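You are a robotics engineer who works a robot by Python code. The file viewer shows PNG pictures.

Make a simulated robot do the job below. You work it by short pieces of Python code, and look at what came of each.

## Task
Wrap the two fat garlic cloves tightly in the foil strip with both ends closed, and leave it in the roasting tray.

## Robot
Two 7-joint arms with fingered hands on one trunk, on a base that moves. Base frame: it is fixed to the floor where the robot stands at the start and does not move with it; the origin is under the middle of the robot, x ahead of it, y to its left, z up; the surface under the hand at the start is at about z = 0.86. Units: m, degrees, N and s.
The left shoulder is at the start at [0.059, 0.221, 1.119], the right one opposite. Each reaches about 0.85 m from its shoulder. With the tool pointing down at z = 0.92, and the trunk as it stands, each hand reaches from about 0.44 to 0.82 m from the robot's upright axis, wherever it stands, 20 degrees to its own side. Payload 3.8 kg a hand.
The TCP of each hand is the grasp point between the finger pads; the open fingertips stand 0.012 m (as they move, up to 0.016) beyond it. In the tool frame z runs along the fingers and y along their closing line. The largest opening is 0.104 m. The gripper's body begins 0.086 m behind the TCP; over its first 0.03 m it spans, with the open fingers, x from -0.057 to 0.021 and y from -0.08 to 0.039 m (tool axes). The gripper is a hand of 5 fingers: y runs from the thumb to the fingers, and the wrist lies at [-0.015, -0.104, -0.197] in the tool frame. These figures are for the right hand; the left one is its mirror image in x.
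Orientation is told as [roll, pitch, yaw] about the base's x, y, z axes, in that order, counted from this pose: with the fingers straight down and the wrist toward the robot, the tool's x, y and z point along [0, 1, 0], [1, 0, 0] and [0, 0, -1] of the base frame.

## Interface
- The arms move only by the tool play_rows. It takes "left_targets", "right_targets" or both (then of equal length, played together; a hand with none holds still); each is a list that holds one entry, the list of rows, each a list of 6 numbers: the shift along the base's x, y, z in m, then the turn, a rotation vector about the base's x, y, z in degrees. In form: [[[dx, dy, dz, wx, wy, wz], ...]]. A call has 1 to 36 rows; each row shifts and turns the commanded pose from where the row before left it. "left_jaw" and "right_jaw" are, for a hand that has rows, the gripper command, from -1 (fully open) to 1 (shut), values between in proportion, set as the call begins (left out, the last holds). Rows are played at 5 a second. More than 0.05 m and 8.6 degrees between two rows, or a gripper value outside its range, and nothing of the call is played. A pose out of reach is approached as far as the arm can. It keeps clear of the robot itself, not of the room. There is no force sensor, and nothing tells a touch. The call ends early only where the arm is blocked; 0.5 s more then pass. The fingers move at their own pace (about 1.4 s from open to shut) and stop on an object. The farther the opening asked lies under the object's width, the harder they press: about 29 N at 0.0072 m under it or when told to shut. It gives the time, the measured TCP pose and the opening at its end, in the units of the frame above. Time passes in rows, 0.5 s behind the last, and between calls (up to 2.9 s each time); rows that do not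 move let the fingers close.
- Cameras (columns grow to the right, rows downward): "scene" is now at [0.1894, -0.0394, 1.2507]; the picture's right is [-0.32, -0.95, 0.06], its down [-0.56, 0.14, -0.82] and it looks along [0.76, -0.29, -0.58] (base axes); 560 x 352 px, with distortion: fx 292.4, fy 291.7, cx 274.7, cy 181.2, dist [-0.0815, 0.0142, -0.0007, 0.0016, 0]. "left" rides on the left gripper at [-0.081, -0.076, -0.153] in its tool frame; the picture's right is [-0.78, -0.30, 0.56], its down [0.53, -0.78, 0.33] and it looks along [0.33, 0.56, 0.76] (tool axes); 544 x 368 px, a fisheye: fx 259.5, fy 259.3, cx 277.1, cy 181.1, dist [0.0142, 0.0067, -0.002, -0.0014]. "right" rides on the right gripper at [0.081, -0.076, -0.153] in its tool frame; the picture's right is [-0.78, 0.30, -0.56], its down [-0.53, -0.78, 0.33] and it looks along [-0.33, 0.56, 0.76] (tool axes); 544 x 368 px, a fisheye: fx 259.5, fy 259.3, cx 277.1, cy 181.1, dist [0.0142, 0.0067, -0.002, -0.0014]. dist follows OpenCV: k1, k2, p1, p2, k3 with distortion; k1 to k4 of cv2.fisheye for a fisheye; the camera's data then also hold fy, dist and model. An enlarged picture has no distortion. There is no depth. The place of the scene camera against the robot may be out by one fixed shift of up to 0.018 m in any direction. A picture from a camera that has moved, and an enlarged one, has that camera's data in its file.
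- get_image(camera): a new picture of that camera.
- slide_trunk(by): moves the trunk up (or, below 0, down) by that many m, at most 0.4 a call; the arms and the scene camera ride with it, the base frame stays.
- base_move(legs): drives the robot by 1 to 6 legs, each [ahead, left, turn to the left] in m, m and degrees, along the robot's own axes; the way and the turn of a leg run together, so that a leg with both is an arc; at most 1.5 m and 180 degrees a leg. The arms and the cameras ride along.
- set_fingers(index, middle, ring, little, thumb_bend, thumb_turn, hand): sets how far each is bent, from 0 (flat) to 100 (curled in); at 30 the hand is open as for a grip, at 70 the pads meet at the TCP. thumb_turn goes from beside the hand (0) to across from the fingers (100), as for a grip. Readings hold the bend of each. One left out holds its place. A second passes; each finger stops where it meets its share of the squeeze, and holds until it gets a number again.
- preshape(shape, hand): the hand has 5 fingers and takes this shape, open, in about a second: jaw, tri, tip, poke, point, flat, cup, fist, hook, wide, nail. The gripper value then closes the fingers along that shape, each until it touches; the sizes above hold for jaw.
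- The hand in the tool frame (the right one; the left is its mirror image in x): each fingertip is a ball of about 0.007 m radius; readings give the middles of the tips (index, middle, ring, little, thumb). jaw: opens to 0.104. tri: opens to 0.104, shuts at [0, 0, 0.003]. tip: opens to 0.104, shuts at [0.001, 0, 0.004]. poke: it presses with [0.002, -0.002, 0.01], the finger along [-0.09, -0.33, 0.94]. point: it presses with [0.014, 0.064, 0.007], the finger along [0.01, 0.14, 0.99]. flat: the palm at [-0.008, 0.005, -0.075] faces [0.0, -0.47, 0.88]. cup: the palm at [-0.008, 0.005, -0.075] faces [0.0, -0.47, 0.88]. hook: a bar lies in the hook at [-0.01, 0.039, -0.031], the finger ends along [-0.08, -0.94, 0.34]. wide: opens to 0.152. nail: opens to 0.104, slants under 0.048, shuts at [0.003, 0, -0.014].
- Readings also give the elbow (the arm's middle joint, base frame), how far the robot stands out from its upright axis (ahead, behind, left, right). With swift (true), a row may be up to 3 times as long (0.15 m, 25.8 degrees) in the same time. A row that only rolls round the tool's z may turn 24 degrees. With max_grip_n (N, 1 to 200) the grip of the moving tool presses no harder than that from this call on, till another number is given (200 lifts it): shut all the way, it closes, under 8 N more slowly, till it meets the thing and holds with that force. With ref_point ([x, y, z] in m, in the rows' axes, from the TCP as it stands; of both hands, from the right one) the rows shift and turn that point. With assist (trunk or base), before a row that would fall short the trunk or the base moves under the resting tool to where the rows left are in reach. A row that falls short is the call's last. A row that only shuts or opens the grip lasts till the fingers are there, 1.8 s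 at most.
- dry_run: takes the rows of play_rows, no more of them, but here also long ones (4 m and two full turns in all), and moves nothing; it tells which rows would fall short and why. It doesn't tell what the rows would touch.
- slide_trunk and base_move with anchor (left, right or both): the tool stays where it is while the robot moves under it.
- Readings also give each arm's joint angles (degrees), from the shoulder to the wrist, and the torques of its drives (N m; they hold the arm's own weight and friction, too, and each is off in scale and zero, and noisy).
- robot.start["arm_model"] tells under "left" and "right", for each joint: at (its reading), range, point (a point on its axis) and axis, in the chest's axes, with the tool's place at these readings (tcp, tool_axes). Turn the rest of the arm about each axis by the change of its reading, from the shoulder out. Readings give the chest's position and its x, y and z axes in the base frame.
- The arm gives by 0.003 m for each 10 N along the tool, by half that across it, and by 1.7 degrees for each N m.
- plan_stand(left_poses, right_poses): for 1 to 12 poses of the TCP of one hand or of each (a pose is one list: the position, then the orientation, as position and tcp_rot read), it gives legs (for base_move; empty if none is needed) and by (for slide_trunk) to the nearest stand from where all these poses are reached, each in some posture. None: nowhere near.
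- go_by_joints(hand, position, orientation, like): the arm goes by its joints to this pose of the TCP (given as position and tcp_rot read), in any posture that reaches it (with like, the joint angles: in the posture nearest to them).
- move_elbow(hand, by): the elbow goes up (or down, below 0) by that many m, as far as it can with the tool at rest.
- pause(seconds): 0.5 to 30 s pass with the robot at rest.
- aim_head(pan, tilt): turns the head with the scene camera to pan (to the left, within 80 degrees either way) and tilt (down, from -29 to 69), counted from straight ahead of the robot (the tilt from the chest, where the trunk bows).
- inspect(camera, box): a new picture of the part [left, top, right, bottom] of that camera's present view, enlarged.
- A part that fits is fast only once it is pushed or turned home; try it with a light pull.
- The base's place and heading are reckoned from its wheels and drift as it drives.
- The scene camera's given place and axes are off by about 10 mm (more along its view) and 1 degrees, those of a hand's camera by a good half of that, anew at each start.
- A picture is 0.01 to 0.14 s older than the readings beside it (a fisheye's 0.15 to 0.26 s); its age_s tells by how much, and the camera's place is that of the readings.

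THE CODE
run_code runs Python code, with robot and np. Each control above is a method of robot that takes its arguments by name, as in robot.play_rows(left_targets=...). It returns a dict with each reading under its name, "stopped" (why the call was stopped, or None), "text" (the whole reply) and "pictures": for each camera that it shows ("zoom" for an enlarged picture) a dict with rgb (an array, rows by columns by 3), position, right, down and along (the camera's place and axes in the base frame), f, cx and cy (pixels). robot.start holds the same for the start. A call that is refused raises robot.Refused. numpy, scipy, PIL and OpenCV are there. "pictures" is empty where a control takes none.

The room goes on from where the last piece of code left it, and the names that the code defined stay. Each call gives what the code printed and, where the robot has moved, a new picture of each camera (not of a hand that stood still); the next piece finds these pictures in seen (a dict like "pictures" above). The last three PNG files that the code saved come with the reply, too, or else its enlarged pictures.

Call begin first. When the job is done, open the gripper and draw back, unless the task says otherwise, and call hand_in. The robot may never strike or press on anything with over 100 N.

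Request:
begin()

```text
The code runs in /workdir/runs/start0.
time_s: 0.0
left_position: [0.5971, -0.0126, 1.1057]
left_tcp_rot: [0.0, 0.0, 0.0]
left_finger_gap: 0.1036
left_shape: jaw
left_bend: [30.0, 30.0, 30.0, 30.0, 30.0, 97.0]
left_fingertips: [[-0.0055, 0.0579, 0.0024], [0.0107, 0.0593, 0.004], [0.0279, 0.06, -0.001], [0.0433, 0.0574, -0.0192], [-0.0002, -0.0591, 0.0028]]
left_joint angles: [88.7, 0.5, -40.1, 78.4, 27.6, -110.3, 42.2]
left_joint torques: [16.9, 0.11, 4.42, 3.3, -0.54, 0.59, -0.01]
left_elbow: [0.3518, 0.2035, 1.0889]
right_position: [0.3801, -0.4589, 1.1846]
right_tcp_rot: [0.0, 0.0, 0.0]
right_finger_gap: 0.1035
right_shape: jaw
right_bend: [30.0, 30.0, 30.0, 30.0, 30.0, 97.0]
right_fingertips: [[0.0056, 0.0575, 0.0025], [-0.0111, 0.0592, 0.0036], [-0.0279, 0.0594, 0.0005], [-0.0437, 0.0573, -0.0189], [0.0002, -0.059, 0.0017]]
right_joint angles: [33.5, 83.7, 30.6, 105.3, 88.5, -108.2, 12.7]
right_joint torques: [4.39, 9.11, 5.15, -0.47, 0.02, 0.48, 0.0]
right_elbow: [0.0888, -0.5141, 1.114]
trunk travel left (down, up): [-0.2, 0.256]
robot x, y, heading: [0.0013, 0.0017, 0.0]
stands out: [0.672, 0.316, 0.295, 0.573]
chest position: [0.0214, -0.0019, 1.1262]
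chest axes: [[0.9851, 0.0, -0.1722], [0.0, 1.0, 0.0001], [0.1722, -0.0001, 0.9851]]
head pan, tilt: [-18.8, 25.8]
at 0 s; pictures: scene, right, left
```

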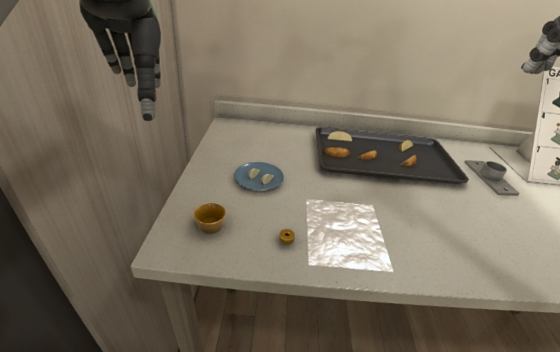

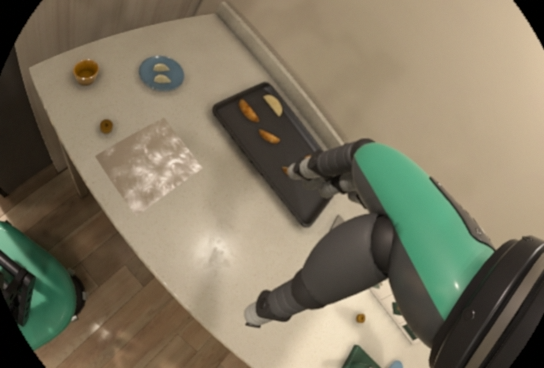

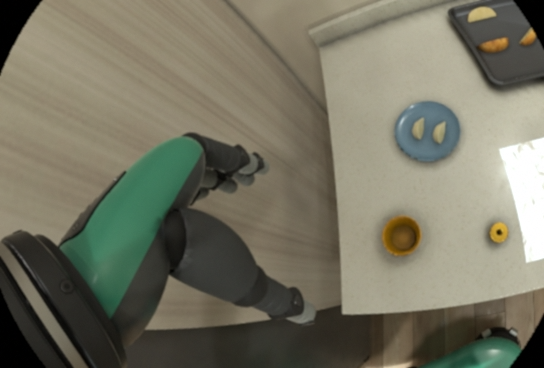

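```python
from PIL import Image
import numpy as np, cv2
print(robot.start.keys())
for k,v in robot.start['pictures'].items():
    print(k,{a:b for a,b in v.items() if a!='rgb'})
print(robot.start['arm_model'])
def save(p,name): Image.fromarray(p['rgb']).save(name)
r=robot.inspect(camera='scene',box=[220,140,310,210]); save(r['pictures']['zoom'],'a.png')
r=robot.inspect(camera='scene',box=[270,185,410,285]); save(r['pictures']['zoom'],'b.png')
r=robot.inspect(camera='scene',box=[300,100,560,220]); save(r['pictures']['zoom'],'c.png')
print(r['text'])
```

```text
dict_keys(['stopped', 'text', 'time_s', 'left_position', 'left_tcp_rot', 'left_finger_gap', 'left_shape', 'left_bend', 'left_fingertips', 'left_joint angles', 'left_joint torques', 'left_elbow', 'right_position', 'right_tcp_rot', 'right_finger_gap', 'right_shape', 'right_bend', 'right_fingertips', 'right_joint angles', 'right_joint torques', 'right_elbow', 'trunk travel left (down, up)', 'robot x, y, heading', 'stands out', 'chest position', 'chest axes', 'head pan, tilt', 'pictures', 'arm_model'])
scene {'position': array([ 0.1894, -0.0394,  1.2507]), 'right': array([-0.3174, -0.9467,  0.0553]), 'down': array([-0.5606,  0.1402, -0.8161]), 'along': array([ 0.7648, -0.29  , -0.5752]), 'f': 292.4, 'cx': 274.7, 'cy': 181.2, 'fy': 291.7, 'dist': array([-0.0815,  0.0142, -0.0007,  0.0016,  0.    ]), 'model': 'radial', 'age_s': 0.028}
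right {'position': array([ 0.3049, -0.3779,  1.3376]), 'right': array([ 0.2944, -0.777 ,  0.5564]), 'down': array([-0.7776, -0.5332, -0.3332]), 'along': array([ 0.5555, -0.3345, -0.7612]), 'f': 259.5, 'cx': 277.1, 'cy': 181.1, 'fy': 259.3, 'dist': array([ 0.0142,  0.0067, -0.002 , -0.0014]), 'model': 'fisheye', 'age_s': 0.221}
left {'position': array([ 0.5198, -0.0941,  1.2587]), 'right': array([-0.2961, -0.7757, -0.5573]), 'down': array([-0.7772,  0.5349, -0.3316]), 'along': array([ 0.5553,  0.3349, -0.7612]), 'f': 259.5, 'cx': 277.1, 'cy': 181.1, 'fy': 259.3, 'dist': array([ 0.0142,  0.0067, -0.002 , -0.0014]), 'model': 'fisheye', 'age_s': 0.212}
{'left': {'at': [88.73, 0.46, -40.12, 78.43, 27.58, -110.27, 42.16], 'range': [[-66.0, 170.0], [-23.0, 147.0], [-147.0, 147.0], [2.0, 144.0], [-164.0, 164.0], [-115.0, 115.0], [-172.0, 172.0]], 'point': [[0.0397, 0.1522, 0.0002], [0.0397, 0.2212, 0.0002], [0.1273, 0.222, -0.0017], [0.3323, 0.2045, 0.0164], [0.3844, 0.1425, 0.0894], [0.4339, 0.0021, 0.2554], [0.4741, 0.0021, 0.2178]], 'axis': [[0.0, -1.0, 0.0001], [0.022, 0.0001, 0.9998], [-0.9997, -0.008, 0.022], [-0.008, -0.7648, -0.6442], [-0.2221, 0.6295, -0.7446], [-0.4585, -0.7414, -0.49], [-0.7303, 0.0001, 0.6832]], 'slides': [False, False, False, False, False, False, False], 'tcp': [0.5708, -0.0129, 0.0791], 'tool_axes': [[0.0, 1.0, -0.0001], [0.9851, 0.0, 0.1721], [0.1721, -0.0001, -0.9851]]}, 'right': {'at': [33.51, 83.72, 30.63, 105.32, 88.47, -108.16, 12.7], 'range': [[-66.0, 170.0], [-23.0, 147.0], [-147.0, 147.0], [2.0, 144.0], [-164.0, 164.0], [-115.0, 115.0], [-172.0, 172.0]], 'point': [[0.0397, -0.1519, 0.0002], [0.0397, -0.221, 0.0002], [0.045, -0.308, -0.0077], [0.0703, -0.5129, 0.0002], [0.118, -0.5197, 0.098], [0.2086, -0.4731, 0.2964], [0.2488, -0.4731, 0.2588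]], 'axis': [[0.0, -1.0, 0.0001], [-0.8337, -0.0001, -0.5523], [0.0604, -0.994, -0.0911], [-0.8971, -0.0941, 0.4317], [0.4061, 0.209, 0.8896], [0.1499, -0.9755, 0.1608], [0.73, -0.0005, -0.6835]], 'slides': [False, False, False, False, False, False, False], 'tcp': [0.3454, -0.4582, 0.12], 'tool_axes': [[0.0003, 1.0, -0.0003], [0.9852, -0.0003, 0.1717], [0.1717, -0.0004, -0.9852]]}}
1.99 times; it has an f, cx and cy of its own
at 0 s; pictures: a.png, b.png, c.png
```

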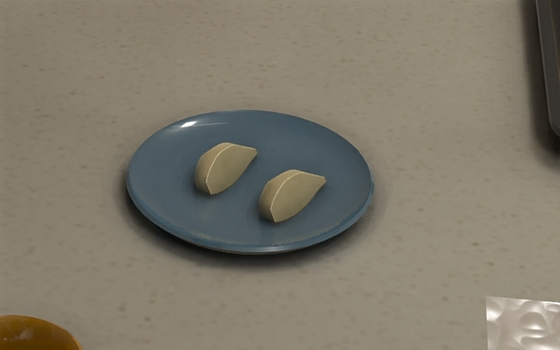

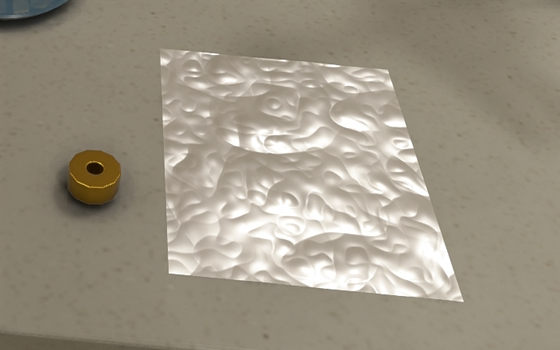

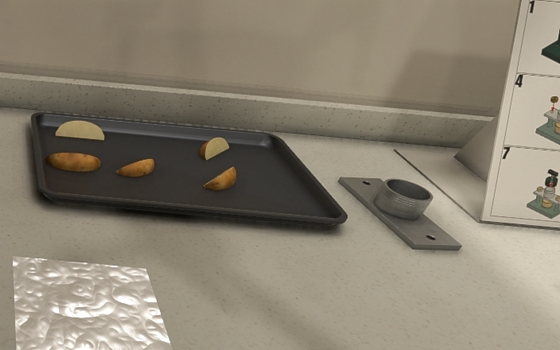

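```python
from scipy.spatial.transform import Rotation as Rot
np.set_printoptions(precision=4,suppress=True,linewidth=160)
def ray(p,u,v):
    f=p['f'];fy=p.get('fy',f)
    K=np.array([[f,0,p['cx']],[0,fy,p['cy']],[0,0,1.]])
    pt=np.array([[[u,v]]],float)
    m=p.get('model')
    if m=='fisheye': x,y=cv2.fisheye.undistortPoints(pt,K,np.array(p['dist'],float))[0,0]
    elif m=='radial': x,y=cv2.undistortPoints(pt,K,np.array(p['dist'],float))[0,0]
    else: x,y=(u-p['cx'])/f,(v-p['cy'])/fy
    d=x*np.array(p['right'])+y*np.array(p['down'])+np.array(p['along'])
    return np.array(p['position']),d/np.linalg.norm(d)
def onz(p,u,v,z):
    o,d=ray(p,u,v); return o+d*(z-o[2])/d[2]
def proj(p,P):
    P=np.atleast_2d(np.array(P,float))-p['position']
    c=np.stack([P@p['right'],P@p['down'],P@p['along']],1)
    f=p['f'];fy=p.get('fy',f)
    K=np.array([[f,0,p['cx']],[0,fy,p['cy']],[0,0,1.]])
    m=p.get('model')
    if m=='fisheye': return cv2.fisheye.projectPoints(c[None],np.zeros(3),np.zeros(3),K,np.array(p['dist'],float))[0][0]
    D=np.array(p['dist'],float) if m=='radial' else np.zeros(5)
    return cv2.projectPoints(c,np.zeros(3),np.zeros(3),K,D)[0][:,0]
def tri(*obs):
    A=np.zeros((3,3));b=np.zeros(3);rs=[]
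    for p,u,v in obs:
        o,d=ray(p,u,v);M=np.eye(3)-np.outer(d,d);A+=M;b+=M@o;rs.append((o,M))
    X=np.linalg.solve(A,b)
    return X,[round(float(np.linalg.norm(M@(X-o))),4) for o,M in rs]
S=robot.start['pictures']
for n,(a,b) in dict(fFL=((306,199),(164,118)),fFR=((373,205),(201,168)),fNR=((393,271),(135,211)),fNL=((308,265),(95,155)),nut=((287,234),(106,125)),tc=((131,267),(29,68))).items():
    print(n,tri((S['scene'],*a),(S['right'],*b)),onz(S['scene'],*a,0.86))
print(tri((S['scene'],306,199),(S['left'],499,149)),tri((S['scene'],131,267),(S['left'],341,314)), tri((S['right'],29,68),(S['left'],341,314)))
for n,a in dict(tabR=(559,303),c1=(254,173),c2=(268,179),trayNL=(320,172),trayNR=(467,182),trayFL=(317,129),trayFR=(435,139),cup=(210,222),back=(215,118)).items(): print(n,onz(S['scene'],*a,0.86))
r=robot.aim_head(pan=-50,tilt=25); save(r['pictures']['scene'],'a.png')
r=robot.aim_head(pan=30,tilt=35); save(r['pictures']['scene'],'b.png')
r=robot.aim_head(pan=-20,tilt=40)
```

```text
fFL (array([ 0.6309, -0.2854,  0.8533]), [0.0042, 0.0042]) [ 0.629 -0.281  0.86 ]
fFR (array([ 0.5718, -0.4155,  0.8593]), [0.0009, 0.0009]) [ 0.5722 -0.4148  0.86  ]
fNR (array([ 0.4175, -0.3497,  0.8554]), [0.0042, 0.0042]) [ 0.4105 -0.3468  0.86  ]
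fNL (array([ 0.4724, -0.2194,  0.8462]), [0.0012, 0.0012]) [ 0.4641 -0.2131  0.86  ]
nut (array([ 0.5309, -0.2021,  0.8669]), [0.0036, 0.0036]) [ 0.5414 -0.2044  0.86  ]
tc (array([0.5448, 0.0681, 0.8413]), [0.0069, 0.0069]) [0.5365 0.0672 0.86  ]
(array([ 0.6215, -0.278 ,  0.8669]), [0.0011, 0.0011]) (array([0.5306, 0.0622, 0.8648]), [0.0035, 0.0035]) (array([0.5342, 0.0631, 0.8437]), [0.0048, 0.0048])
tabR [ 0.2664 -0.5781  0.86  ]
c1 [ 0.7535 -0.1988  0.86  ]
c2 [ 0.7212 -0.2239  0.86  ]
trayNL [ 0.7191 -0.3582  0.86  ]
trayNR [ 0.5854 -0.7136  0.86  ]
trayFL [ 0.9505 -0.4597  0.86  ]
trayFR [ 0.8073 -0.8162  0.86  ]
cup [ 0.6102 -0.0724  0.86  ]
back [ 1.1005 -0.1596  0.86  ]
Traceback (most recent call last):
  File "code2", line 36, in <module>
    r=robot.aim_head(pan=-50,tilt=25); save(r['pictures']['scene'],'a.png')
                                            ~~~~~~~~~~~~~^^^^^^^^^
KeyError: 'scene'
at 1 s; pictures: scene
```

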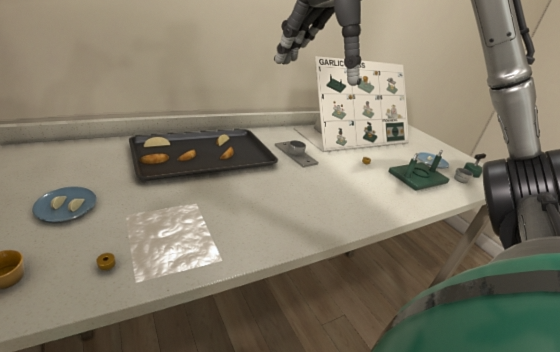

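```python
def img(c): return robot.get_image(camera=c)['pictures'][c]
def zoom(c,box,name=None):
    p=robot.inspect(camera=c,box=[int(x) for x in box])['pictures']['zoom']
    if name: save(p,name)
    return p
zoom('scene',[300,50,430,160],'a.png'); zoom('scene',[370,130,500,210],'b.png')
robot.aim_head(pan=25,tilt=35); save(img('scene'),'c.png')
```

```text
at 3 s; pictures: scene, a.png, b.png, c.png
```

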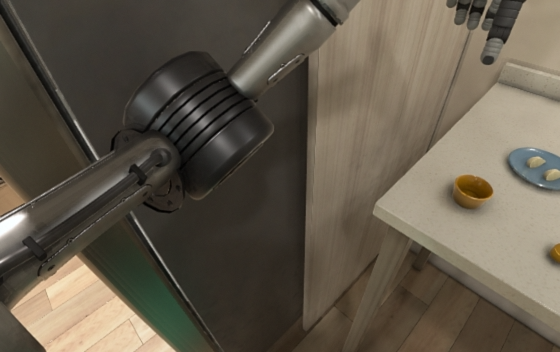

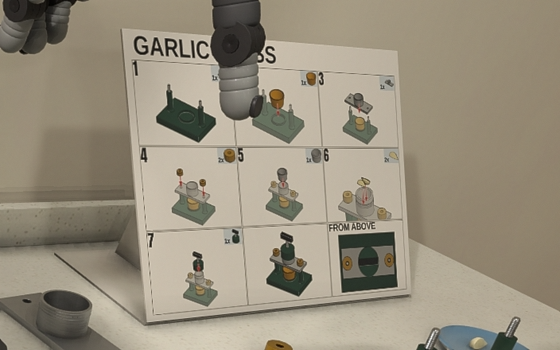

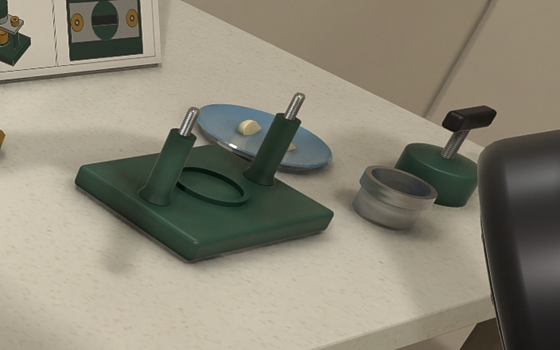

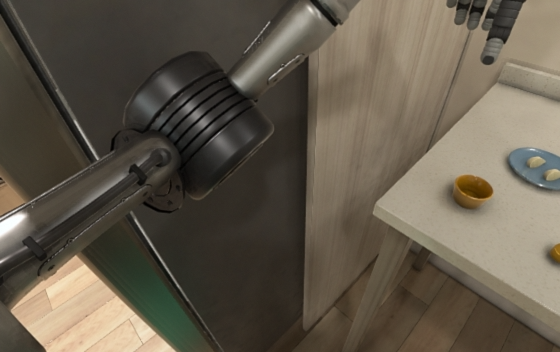

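```python
import time
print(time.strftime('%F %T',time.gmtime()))
p=img('scene')
print(onz(p,303,330,0), onz(p,412,252,0), onz(p,374,208,0.86), onz(p,500,82,0.86),onz(p,559,312,0.86))
robot.aim_head(pan=-65,tilt=25); p=img('scene'); save(p,'a.png')
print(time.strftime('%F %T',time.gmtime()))
```

```text
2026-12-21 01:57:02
[0.5571 0.1971 0.    ] [ 1.087  -0.1554  0.    ] [0.5156 0.054  0.86  ] [ 1.0838 -0.1814  0.86  ] [ 0.4259 -0.1955  0.86  ]
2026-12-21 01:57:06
at 5 s; pictures: scene, a.png
```

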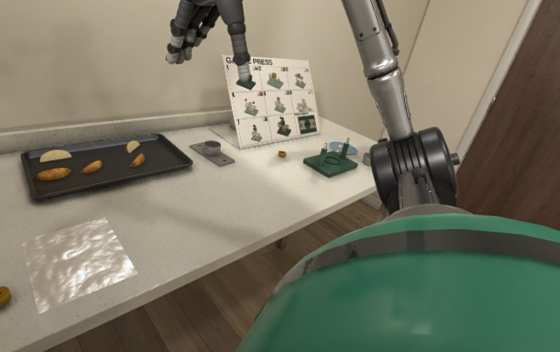

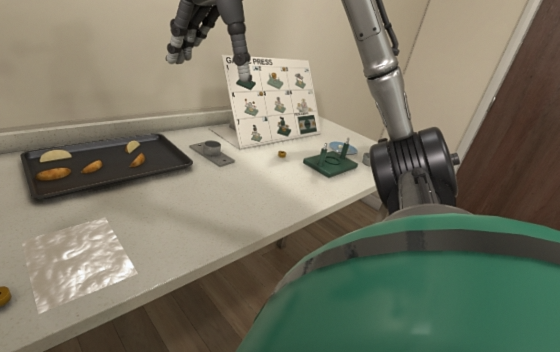

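```python
robot.aim_head(pan=0,tilt=40)
r=robot.base_move(legs=[[0,0,-22.5],[0.04,-0.15,0]])
print(r['text'])
```

```text
time_s: 10.3
left_position: [0.531, -0.3888, 1.1054]
left_tcp_rot: [-0.1, 0.0, -21.9]
left_finger_gap: 0.1036
left_shape: jaw
left_bend: [30.0, 30.0, 30.0, 30.0, 30.0, 97.0]
left_fingertips: [[-0.0055, 0.0579, 0.0024], [0.0107, 0.0593, 0.004], [0.0279, 0.06, -0.001], [0.0433, 0.0574, -0.0192], [-0.0002, -0.0591, 0.0028]]
left_joint angles: [88.7, 0.5, -40.1, 78.4, 27.6, -110.3, 42.1]
left_joint torques: [16.44, 0.49, 4.33, 3.47, -0.52, 0.64, 0.01]
left_elbow: [0.3817, -0.0929, 1.0854]
right_position: [0.164, -0.721, 1.1848]
right_tcp_rot: [-0.1, 0.0, -22.0]
right_finger_gap: 0.1039
right_shape: jaw
right_bend: [30.0, 30.0, 30.0, 30.0, 30.0, 97.0]
right_fingertips: [[0.0056, 0.0575, 0.0025], [-0.0111, 0.0592, 0.0036], [-0.0279, 0.0594, 0.0005], [-0.0437, 0.0573, -0.0189], [0.0002, -0.059, 0.0017]]
right_joint angles: [33.5, 83.7, 30.6, 105.3, 88.5, -108.2, 12.7]
right_joint torques: [4.31, 9.29, 5.09, -0.01, -0.05, 0.51, 0.06]
right_elbow: [-0.1279, -0.6616, 1.1174]
trunk travel left (down, up): [-0.2, 0.256]
robot x, y, heading: [-0.021, -0.1567, -21.8]
stands out: [0.672, 0.367, 0.361, 0.572]
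chest position: [0.0013, -0.1612, 1.1258]
chest axes: [[0.914, -0.3676, -0.1718], [0.373, 0.9278, -0.0008], [0.1597, -0.0634, 0.9851]]
head pan, tilt: [-0.1, 40.1]
at 10 s; pictures: scene, right, left
```

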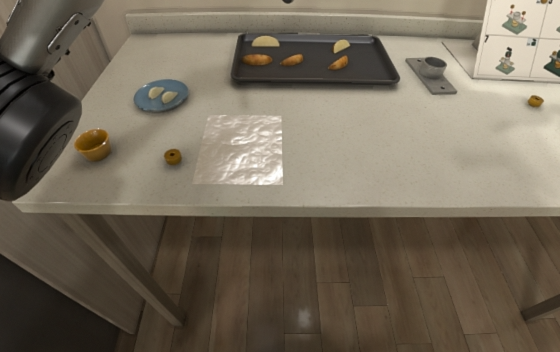

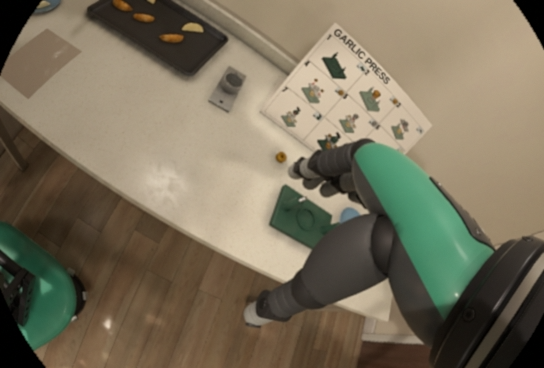

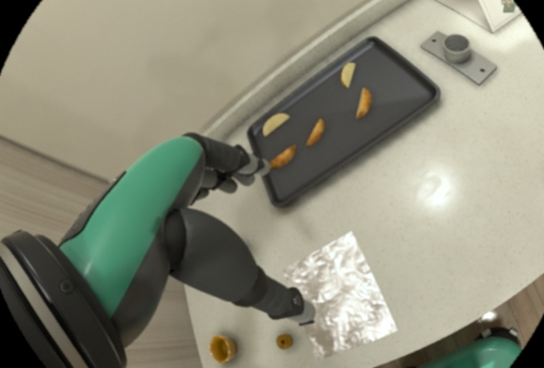

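```python
H=-22.3
RT=Rot.from_euler('z',H,degrees=True)
def T(P): return RT.inv().apply(np.array(P,float))
def B(P): return RT.apply(np.array(P,float))
R0=Rot.from_matrix(np.array([[0,1,0],[1,0,0],[0,0,-1.]]).T)
def E(r,p,y): return Rot.from_euler('xyz',[r,p,y],degrees=True)
ST={'r':r}
def upd(r):
    if 'left_position' in r: ST['r']=r
    if r.get('stopped'): print('STOPPED',r['stopped'])
    return r
def pose(h):
    r=ST['r']; return T(r[h+'_position']), RT.inv()*E(*r[h+'_tcp_rot'])
def tips(h):
    p,R=pose(h); return p+(R*R0).apply(np.array(ST['r'][h+'_fingertips']))
def show(h):
    p,R=pose(h); r=ST['r']
    print(h,p,R.as_euler('xyz',degrees=True).round(1),'gap',r[h+'_finger_gap'],'bend',r[h+'_bend'],'elbow',T(r[h+'_elbow']).round(3),'q',r[h+'_joint angles'],'t',r['time_s'])
CMD={h:pose(h) for h in('left','right')}
def mkrows(h,wps,step=0.03,astep=7):
    p,R=CMD[h];rows=[];ends=[]
    for w in wps:
        q=np.array(w[0],float) if w[0] is not None else p
        Q=w[1] if w[1] is not None else R
        if not isinstance(Q,Rot): Q=E(*Q)
        rv=(Q*R.inv()).as_rotvec(degrees=True)
        n=max(1,int(np.ceil(np.linalg.norm(q-p)/step-1e-6)),int(np.ceil(np.linalg.norm(rv)/astep-1e-6)))
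        if len(w)>2: n=w[2]
        rows+=[list(B((q-p)/n))+list(B(rv/n))]*n
        p,R=q,Q
    return [[float(x) for x in r_] for r_ in rows]
def adv(h,rows):
    p,R=CMD[h]
    for w in rows: p=p+T(w[:3]); R=Rot.from_rotvec(T(w[3:]),degrees=True)*R
    CMD[h]=(p,R)
def play(L=None,R=None,lj=None,rj=None,step=0.03,astep=7,quiet=False,**kw):
    rows={}
    if L is not None: rows['left']=mkrows('left',L,step,astep)
    if R is not None: rows['right']=mkrows('right',R,step,astep)
    n=max(len(v) for v in rows.values())
    for h in rows: rows[h]+= [[0.]*6]*(n-len(rows[h]))
    for i in range(0,n,36):
        a=dict(kw)
        for h in rows: a[h+'_targets']=[rows[h][i:i+36]]
        if lj is not None: a['left_jaw']=float(lj)
        if rj is not None: a['right_jaw']=float(rj)
        r=upd(robot.play_rows(**a))
        for h in rows: adv(h,rows[h][i:i+36])
        if r.get('stopped'):
            for h in rows: CMD[h]=pose(h)
            print(r['text'][:400]); break
    if not quiet:
        for h in rows: show(h); print('   err',(pose(h)[0]-CMD[h][0]).round(4), (pose(h)[1]*CMD[h][1].inv()).as_rotvec(degrees=True).round(1))
    return r
def dry(h,wps):
    r=robot.dry_run(**{h+'_targets':[mkrows(h,wps,0.3,40)]}); print(r['text']); return r
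def oz(p,u,v,z=0.86): return T(onz(p,u,v,z))
def tr(*obs):
    X,e=tri(*obs); return T(X),e
show('left');show('right')
dry('right',[((0.58,-0.33,1.0),(0,0,0))])
dry('left',[((0.68,0.03,1.05),(0,0,0))])
p=seen['scene']
for n,a in dict(FL=(206,115),FR=(282,115),NR=(283,185),NL=(192,184),e1=(25,205),e2=(550,209),nut=(173,160),c1=(156,95),c2=(169,100)).items(): print(n,oz(p,*a))
```

```text
left [ 0.6388 -0.1582  1.1054] [-0.1  0.   0.4] gap 0.1036 bend [30.0, 30.0, 30.0, 30.0, 30.0, 97.0] elbow [0.388 0.059 1.085] q [88.7, 0.5, -40.1, 78.4, 27.6, -110.3, 42.1] t 10.3
right [ 0.4253 -0.6048  1.1848] [-0.1  0.   0.3] gap 0.1039 bend [30.0, 30.0, 30.0, 30.0, 30.0, 97.0] elbow [ 0.133 -0.661  1.117] q [33.5, 83.7, 30.6, 105.3, 88.5, -108.2, 12.7] t 10.3
every row is in reach
right fingertips at the last pose, as now bent (base frame): [[0.468, -0.543, 0.997], [0.462, -0.559, 0.996], [0.456, -0.575, 1.0], [0.448, -0.588, 1.019], [0.357, -0.504, 0.998]]
every row is in reach
left fingertips at the last pose, as now bent (base frame): [[0.691, -0.258, 1.047], [0.698, -0.243, 1.046], [0.706, -0.227, 1.05], [0.709, -0.212, 1.069], [0.585, -0.208, 1.048]]
FL [ 0.7008 -0.0065  0.86  ]
FR [ 0.7008 -0.1604  0.86  ]
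NR [ 0.5183 -0.1601  0.86  ]
NL [ 0.5194 -0.0128  0.86  ]
e1 [0.4731 0.2549 0.86  ]
e2 [ 0.4705 -0.5865  0.86  ]
nut [0.5735 0.0313 0.86  ]
c1 [0.7747 0.1183 0.86  ]
c2 [0.7548 0.0836 0.86  ]
at 10 s; pictures: scene
```

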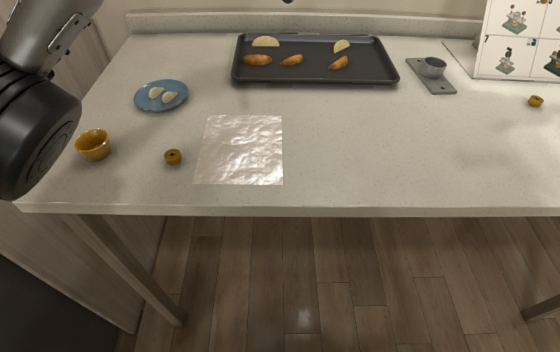

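```python
play(R=[((0.50,-0.68,1.18),(0,0,-35))])
robot.aim_head(pan=-50,tilt=25)
save(img('scene'),'a.png')
```

```text
right [ 0.5011 -0.6794  1.1771] [  0.5   0.  -35. ] gap 0.1039 bend [30.0, 30.0, 30.0, 30.0, 30.0, 97.0] elbow [ 0.12  -0.651  1.216] q [17.7, 105.8, 21.8, 91.6, 84.4, -89.5, 37.8] t 11.9
   err [ 0.0011  0.0006 -0.0029] [ 0.4 -0.3 -0. ]
at 13 s; pictures: scene, right, a.png
```

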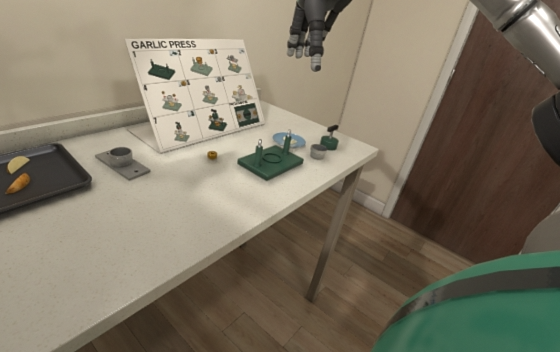

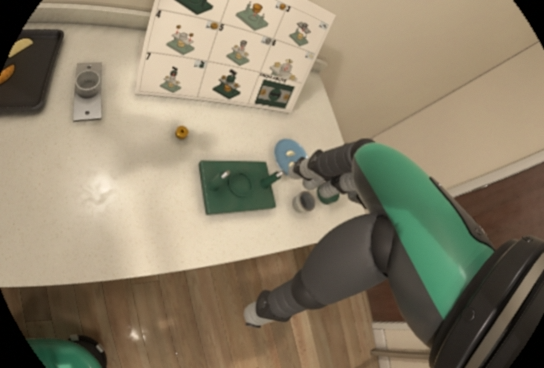

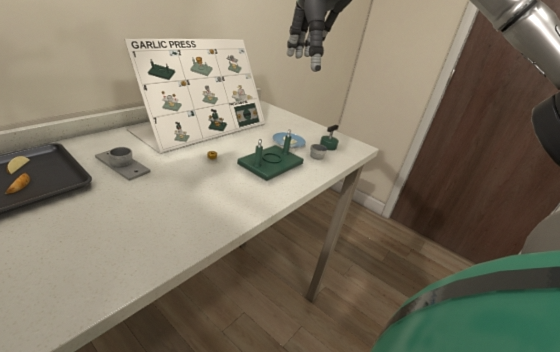

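```python
play(R=[((0.50,-0.70,1.18),(0,0,-55))],L=[((0.66,0.10,1.05),(0,0,0))])
p=img('right'); P=B([0.70,-1.06,0.86]); 
print(oz(seen['scene'],289,141))
c=proj(p,B(oz(seen['scene'],289,141)))[0]; zr=zoom('right',[c[0]-40,c[1]-28,c[0]+40,c[1]+28],'a.png')
p=img('left'); c=proj(p,B([0.76,0.1,0.87]))[0]; zl=zoom('left',[c[0]-60,c[1]-42,c[0]+60,c[1]+42],'b.png')
robot.aim_head(pan=10,tilt=35)
```

```text
left [0.6591 0.0998 1.0509] [-0.1  0.  -0.2] gap 0.1036 bend [30.0, 30.0, 30.0, 30.0, 30.0, 97.0] elbow [0.327 0.241 1.046] q [76.9, 39.0, -34.0, 91.9, 48.0, -97.4, 27.0] t 15.8
   err [-0.0009 -0.0002  0.0009] [-0.1  0.  -0.2]
right [ 0.5017 -0.7003  1.1793] [  0.    0.1 -54.8] gap 0.1039 bend [30.0, 30.0, 30.0, 30.0, 30.0, 97.0] elbow [ 0.128 -0.632  1.244] q [12.0, 113.1, 20.8, 88.1, 82.1, -92.0, 55.2] t 15.8
   err [ 0.0017 -0.0003 -0.0007] [0.1 0.1 0.2]
[ 0.7304 -1.0151  0.86  ]
at 17 s; pictures: scene, right, left, a.png, b.png
```

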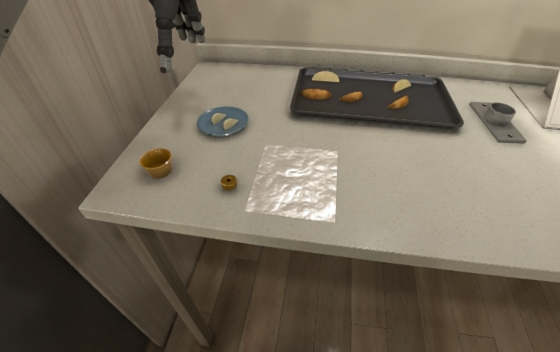

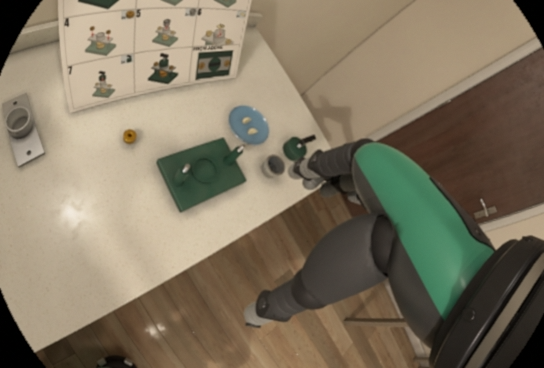

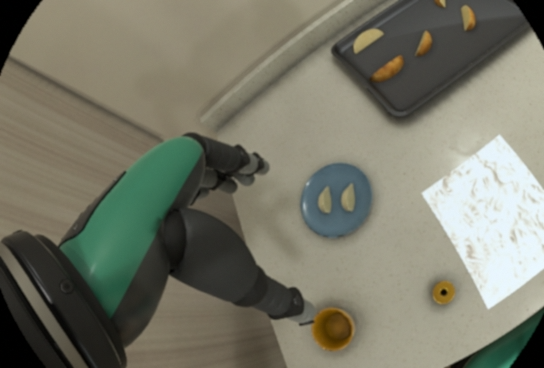

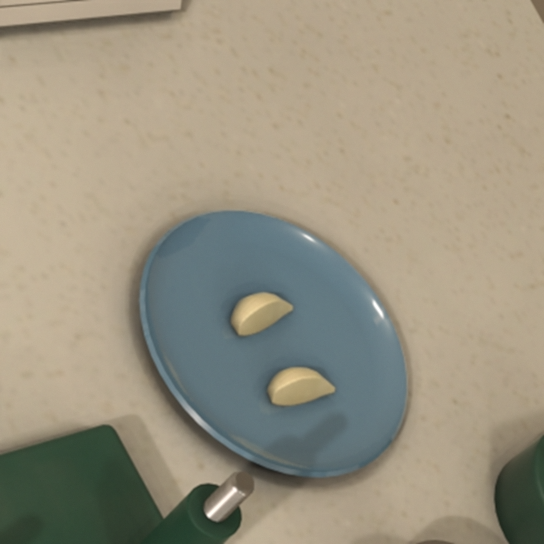

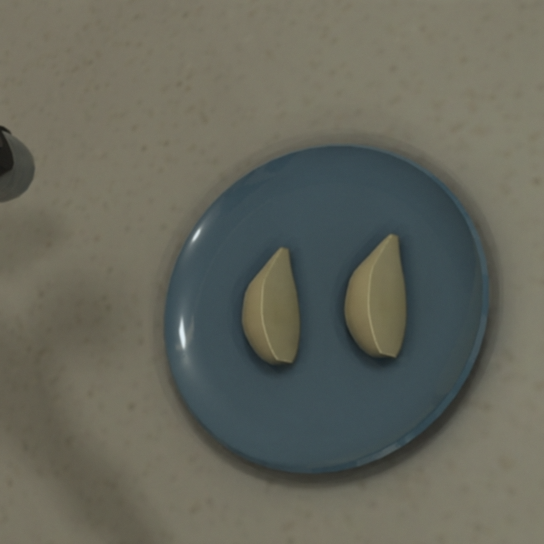

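```python
for a,b in [((233,325),(293,308)),((269,395),(335,388))]:
    print('far',np.linalg.norm(oz(zr,*a,0.87)-oz(zr,*b,0.87)))
for a,b in [((284,248),(284,363)),((394,235),(388,357))]:
    print('near',oz(zl,*a,0.87),oz(zl,*b,0.87),np.linalg.norm(oz(zl,*a,0.87)-oz(zl,*b,0.87)))
zs=zoom('scene',[190,98,260,142],'a.png')
play(R=[((0.58,-0.30,1.02),(0,0,0))])
```

```text
far 0.0299693986573959
far 0.03045788363594679
near [0.7631 0.0885 0.87  ] [0.7269 0.1061 0.87  ] 0.04034757967023808
near [0.7456 0.0547 0.87  ] [0.7109 0.0753 0.87  ] 0.04038666153990261
right [ 0.5825 -0.299   1.0179] [-0.   0.2 -0. ] gap 0.1039 bend [30.0, 30.0, 30.0, 30.0, 30.0, 97.0] elbow [ 0.262 -0.553  1.29 ] q [-27.6, 137.1, 46.0, 113.5, 87.5, -55.3, 67.4] t 20.9
   err [ 0.0025  0.001  -0.0021] [0.  0.2 0. ]
at 21 s; pictures: scene, right, a.png
```

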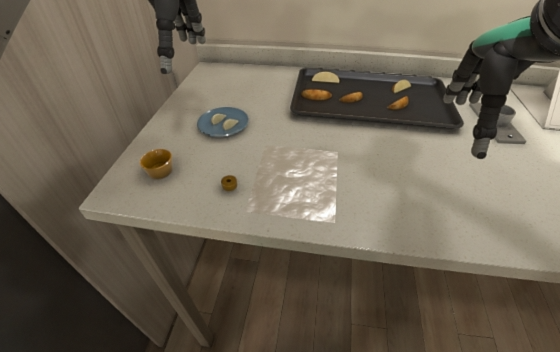

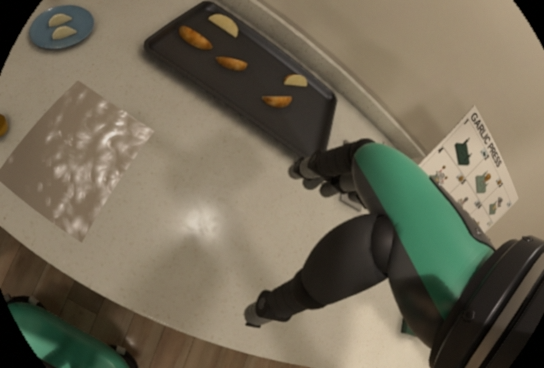

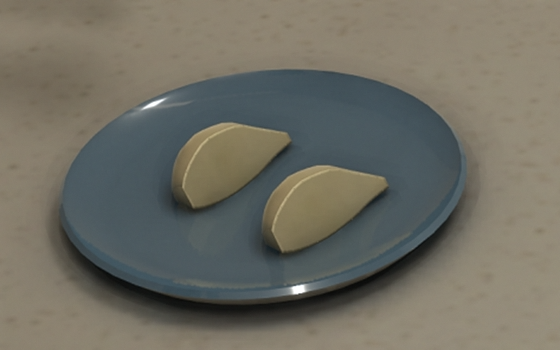

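```python
upd(robot.move_elbow(hand='right',by=-0.12)); show('right')
play(R=[((0.58,-0.27,0.89),(0,0,0))],rj=0.8)
print(tips('right'))
for z in np.arange(0.880,0.860,-0.002):
    r=play(R=[((0.58,-0.27,z),None)],quiet=True)
    e=pose('right')[0]-CMD['right'][0]
    print(round(z,3),e,tips('right')[:,2],r['right_joint torques'])
    if e[2]>0.0016: break
```

```text
right [ 0.5807 -0.3009  1.0194] [ 0.1  0.1 -0.1] gap 0.1039 bend [30.0, 30.0, 30.0, 30.0, 30.0, 97.0] elbow [ 0.296 -0.587  1.165] q [-66.6, 126.5, 90.9, 113.4, 69.8, -79.4, 62.3] t 22.5
right [ 0.5811 -0.2694  0.8889] [ 0.1  0.1 -0.1] gap 0.0207 bend [64.0, 63.0, 64.0, 61.0, 61.0, 100.0] elbow [ 0.319 -0.551  1.2  ] q [-57.0, 136.4, 57.8, 114.5, 59.7, -58.4, 83.1] t 23.9
   err [ 0.0011  0.0006 -0.0011] [ 0.1  0.1 -0.1]
[[ 0.5957 -0.2637  0.8849]
 [ 0.5956 -0.28    0.8853]
 [ 0.596  -0.2964  0.8899]
 [ 0.6018 -0.3119  0.9009]
 [ 0.5609 -0.2686  0.8856]]
0.88 [ 0.0016 -0.     -0.0031] [0.8729 0.8728 0.8773 0.8891 0.8752] [10.97, 2.04, 7.04, -2.07, -0.5, 0.03, 0.01]
0.878 [ 0.0018  0.0003 -0.0018] [0.8718 0.8721 0.8766 0.8884 0.8733] [10.89, 2.13, 6.89, -2.13, -0.54, 0.02, 0.03]
0.876 [ 0.0018 -0.0015 -0.0008] [0.8708 0.8711 0.8756 0.8874 0.8723] [11.49, 1.78, 6.89, -1.7, -0.56, 0.03, 0.04]
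0.874 [ 0.0019 -0.0018 -0.0005] [0.8691 0.8694 0.8739 0.8857 0.8706] [10.51, 2.19, 6.88, -2.05, -0.58, 0.04, 0.07]
0.872 [ 0.0024 -0.0032  0.0003] [0.8679 0.8682 0.8727 0.8845 0.8691] [9.73, 2.32, 6.31, -2.21, -0.39, 0.05, -0.01]
0.87 [ 0.0027 -0.0013  0.0032] [0.8688 0.869  0.8736 0.8853 0.87  ] [9.18, 1.99, 5.46, -1.65, -0.11, 0.01, -0.07]
at 28 s; pictures: scene, right
```

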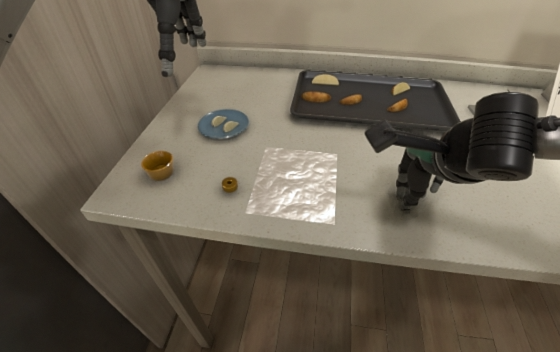

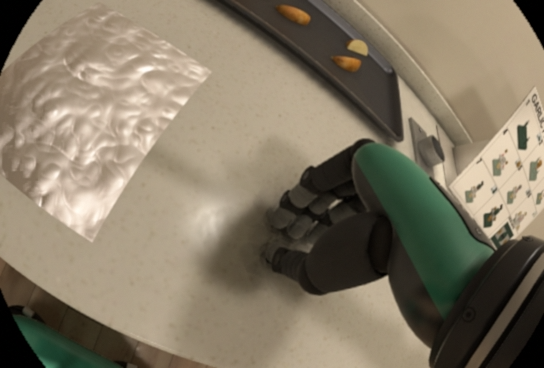

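```python
ZT=0.861
play(R=[((0.58,-0.27,0.93),None)])
r=upd(robot.slide_trunk(by=0.10,anchor='both')); show('left');show('right'); print(r['chest position'],r['chest axes'],r['trunk travel left (down, up)'])
CMD={h:pose(h) for h in('left','right')}
dry('right',[((0.62,-0.24,0.92),(0,0,80))])
robot.aim_head(pan=0,tilt=40)
```

```text
right [ 0.58   -0.2695  0.9295] [ 0.3 -0.1 -0.2] gap 0.0116 bend [66.0, 66.0, 66.0, 66.0, 65.0, 100.0] elbow [ 0.309 -0.556  1.219] q [-51.9, 135.6, 59.2, 115.0, 66.1, -60.4, 79.3] t 28.5
   err [ 0.      0.0005 -0.0005] [ 0.3 -0.1 -0.2]
left [0.6596 0.0978 1.0501] [-0.   0.2 -0.1] gap 0.1036 bend [30.0, 30.0, 30.0, 30.0, 30.0, 97.0] elbow [0.281 0.244 1.12 ] q [62.0, 39.8, -39.4, 88.2, 44.5, -82.9, 27.6] t 30.7
right [ 0.5821 -0.2695  0.9285] [ 0.2  0.  -0.2] gap 0.0116 bend [66.0, 66.0, 66.0, 66.0, 65.0, 100.0] elbow [ 0.318 -0.522  1.289] q [-66.7, 144.1, 50.1, 105.3, 54.9, -49.1, 88.8] t 30.7
[-0.0275, -0.1512, 1.226] [[0.9257, -0.3722, -0.0681], [0.3731, 0.9278, 0.0001], [0.0631, -0.0254, 0.9977]] [-0.3, 0.156]
right hand would fall short: row 2, 3 (row 2: joint 1, 2 at its end (1 is at the shoulder); short by 0.004 m and 5.0 degrees; another posture of the arm reaches the last pose; with assist the robot looks for a place from which the rows are in reach)
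right fingertips at the last pose, as now bent (base frame): [[0.483, -0.444, 0.917], [0.497, -0.453, 0.917], [0.511, -0.461, 0.921], [0.526, -0.468, 0.933], [0.474, -0.469, 0.918]]
at 32 s; pictures: scene, right
```

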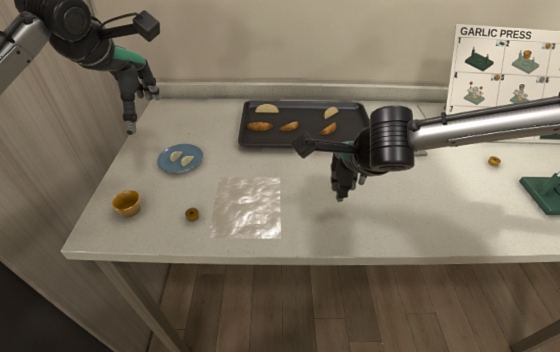

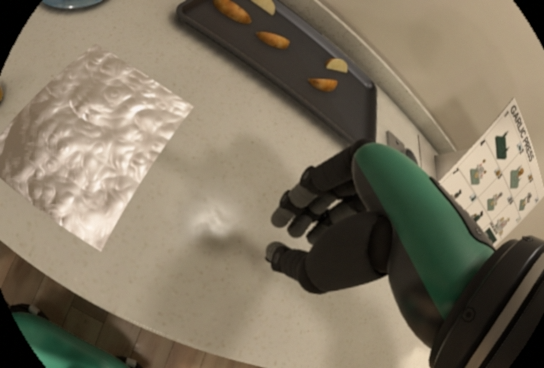

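```python
def gj(h,p,rpy,like=None):
    Q=rpy if isinstance(rpy,Rot) else E(*rpy)
    a=dict(hand=h,position=[float(x) for x in B(p)],orientation=[float(x) for x in (RT*Q).as_euler('xyz',degrees=True)])
    if like is not None: a['like']=like
    r=upd(robot.go_by_joints(**a)); CMD[h]=(np.array(p,float),Q) if not r.get('stopped') else pose(h); show(h); return r
play(R=[((0.60,-0.35,1.05),None)])
gj('right',(0.62,-0.33,1.03),(0,0,20),like=[62,40,-39,88,44,-83,28])
dry('right',[((0.62,-0.24,0.92),(0,0,80))])
```

```text
right [ 0.5996 -0.3514  1.0505] [ 0.3  0.  -0.1] gap 0.0116 bend [66.0, 66.0, 66.0, 66.0, 65.0, 100.0] elbow [ 0.253 -0.577  1.33 ] q [-50.1, 131.0, 49.6, 105.6, 75.9, -51.0, 62.4] t 33.3
   err [-0.0004 -0.0014  0.0005] [ 0.1 -0.   0.1]
right [ 0.6202 -0.3292  1.03  ] [ 0.1  0.  19.8] gap 0.0116 bend [66.0, 66.0, 66.0, 66.0, 65.0, 100.0] elbow [ 0.271 -0.546  1.103] q [56.3, 40.9, -39.2, 97.4, 52.0, -79.4, 17.1] t 37.1
every row is in reach
right fingertips at the last pose, as now bent (base frame): [[0.484, -0.444, 0.916], [0.498, -0.453, 0.916], [0.512, -0.461, 0.92], [0.527, -0.468, 0.932], [0.476, -0.468, 0.917]]
at 37 s; pictures: scene, right
```

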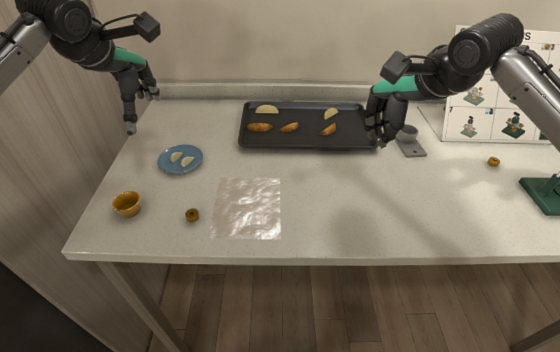

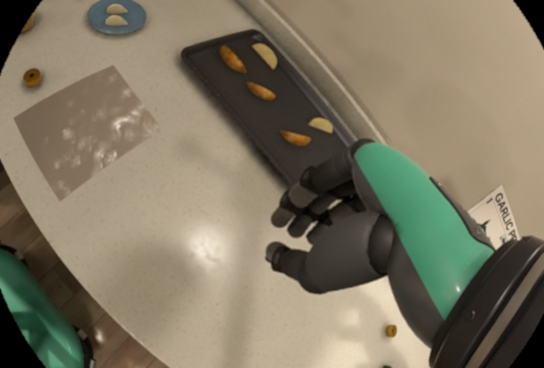

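```python
Q=E(0,-45,0)*E(0,0,90)
dry('right',[((0.58,-0.12,1.02),Q)])
play(R=[((0.58,-0.12,1.02),Q)],rj=-1)
def zat(cam,P,half=0.08,name=None,p=None):
    p=p or img(cam); c=proj(p,B(P))[0]; d=np.linalg.norm(B(P)-p['position']); w=half/d*p['f']
    Hh,W=p['rgb'].shape[:2]; hh=w*Hh/W if cam=='scene' else w
    box=[max(0,c[0]-w),max(0,c[1]-hh),min(W,c[0]+w),min(Hh,c[1]+hh)]
    return zoom(cam,box,name)
def tile(ps,name,cols=2):
    ims=[q['rgb'] if isinstance(q,dict) else q for q in ps]
    h=max(i.shape[0] for i in ims);w=max(i.shape[1] for i in ims);rows=-(-len(ims)//cols)
    A=np.zeros((h*rows,w*cols,3),np.uint8)
    for k,i in enumerate(ims): A[(k//cols)*h:(k//cols)*h+i.shape[0],(k%cols)*w:(k%cols)*w+i.shape[1]]=i
    Image.fromarray(A).save(name)
ps=[]
cen=CMD['right'][0]+(Q*R0).apply([0,0,-0.04])
for sh in ['jaw','tip','nail']:
    upd(robot.preshape(shape=sh,hand='right'))
    for j in [0,1]:
        play(R=[(None,None,4)],rj=j,quiet=True,max_grip_n=10)
        ps.append(zat('scene',cen,0.13)); print(sh,j,ST['r']['right_finger_gap'],ST['r']['right_bend'],ST['r']['right_fingertips'])
tile(ps,'a.png')
```

```text
every row is in reach
right fingertips at the last pose, as now bent (base frame): [[0.494, -0.32, 1.013], [0.505, -0.324, 1.025], [0.514, -0.326, 1.039], [0.517, -0.326, 1.059], [0.488, -0.344, 1.018]]
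right [ 0.5822 -0.1192  1.0184] [-45.    0.1  89.9] gap 0.0988 bend [30.0, 30.0, 30.0, 30.0, 34.0, 97.0] elbow [ 0.296 -0.5    1.086] q [58.7, 31.8, -60.6, 108.6, 44.8, -54.1, -36.6] t 39.9
   err [ 0.0022  0.0008 -0.0016] [-0.1  0.  -0.1]
jaw 0 0.0515 [50.0, 50.0, 50.0, 50.0, 50.0, 100.0] [[0.0053, 0.0329, 0.0037], [-0.0109, 0.0327, 0.0039], [-0.0271, 0.0345, -0.0001], [-0.0415, 0.0364, -0.012], [-0.0002, -0.0343, 0.0029]]
jaw 1 0.0 [69.0, 71.0, 71.0, 71.0, 70.0, 100.0] [[0.0071, 0.0045, 0.0054], [-0.0114, 0.0025, 0.004], [-0.0266, 0.0038, 0.0008], [-0.0431, 0.0056, -0.0116], [0.0001, -0.0041, 0.0021]]
tip 0 0.0523 [49.0, 93.0, 95.0, 96.0, 50.0, 100.0] [[0.0004, 0.0335, 0.0027], [-0.0089, -0.0032, -0.0473], [-0.0256, -0.0066, -0.0556], [-0.0361, -0.0078, -0.0621], [-0.0001, -0.0345, 0.003]]
tip 1 0.0 [70.0, 96.0, 98.0, 99.0, 70.0, 100.0] [[0.0043, 0.0027, 0.0035], [-0.0094, -0.0032, -0.0519], [-0.0249, -0.0064, -0.0598], [-0.0358, -0.0079, -0.066], [-0.0019, -0.0056, 0.0031]]
nail 0 0.0519 [57.0, 93.0, 95.0, 96.0, 38.0, 100.0] [[0.0001, 0.0333, -0.0118], [-0.0093, -0.0042, -0.0476], [-0.0247, -0.0071, -0.0554], [-0.0366, -0.0091, -0.0624], [0.0001, -0.0338, -0.011]]
nail 1 0.0001 [77.0, 95.0, 97.0, 98.0, 51.0, 100.0] [[0.0073, 0.0023, -0.0138], [-0.0091, -0.0045, -0.051], [-0.0245, -0.007, -0.0591], [-0.036, -0.0079, -0.0647], [0.0023, -0.0071, -0.0145]]
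at 57 s; pictures: scene, right, a.png
```

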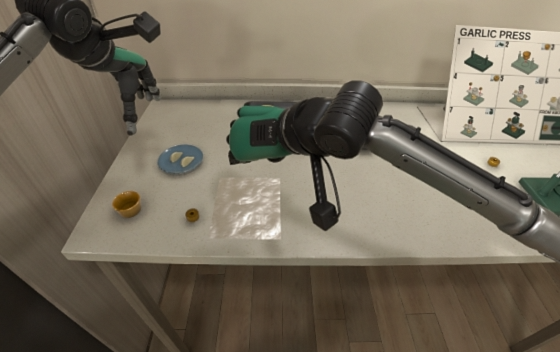

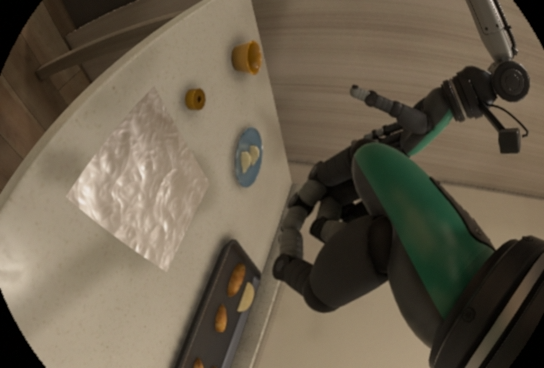

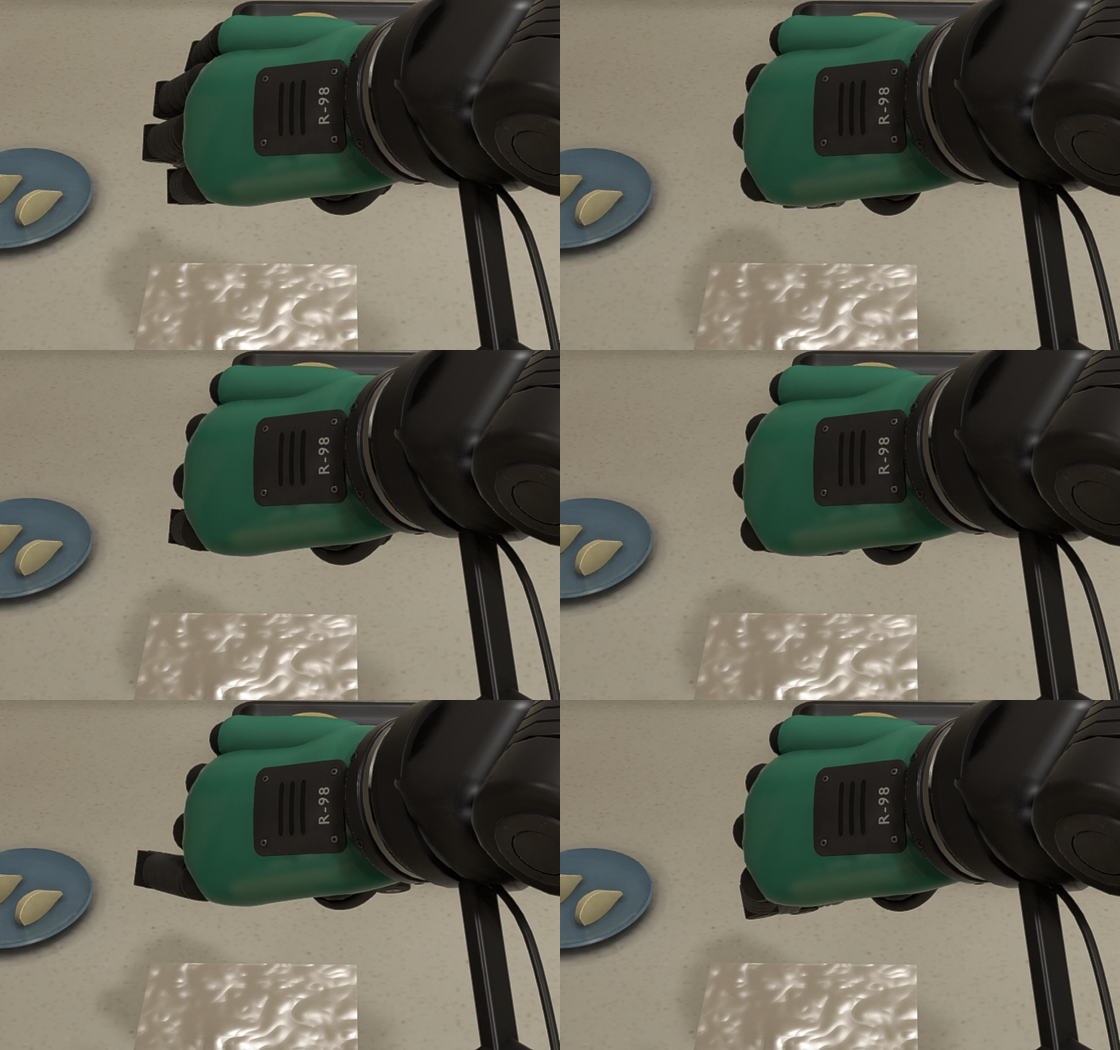

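```python
upd(robot.preshape(shape='jaw',hand='right'))
Q=E(0,0,0)*E(0,0,90)
dry('right',[((0.60,-0.14,1.10),Q)])
play(R=[((0.60,-0.14,1.10),Q)],rj=0)
ps=[]
cen=CMD['right'][0]+(Q*R0).apply([0,0,-0.05])
for sh in ['jaw','tip','nail']:
    upd(robot.preshape(shape=sh,hand='right'))
    for j in [-0.3,0.9]:
        play(R=[(None,None,4)],rj=j,quiet=True,max_grip_n=10)
        ps.append(zat('scene',cen,0.13))
tile(ps,'a.png')
```

```text
every row is in reach
right fingertips at the last pose, as now bent (base frame): [[0.518, -0.306, 1.095], [0.531, -0.313, 1.095], [0.547, -0.319, 1.098], [0.561, -0.324, 1.117], [0.48, -0.409, 1.098]]
right [ 0.6004 -0.1383  1.0987] [ 0.3  0.  90.3] gap 0.0522 bend [50.0, 50.0, 50.0, 50.0, 50.0, 100.0] elbow [ 0.359 -0.412  1.178] q [81.0, 12.9, -51.2, 61.5, 88.3, -89.1, -46.2] t 60.1
   err [ 0.0004  0.0017 -0.0013] [-0.   0.3  0.3]
at 75 s; pictures: scene, right, a.png
```

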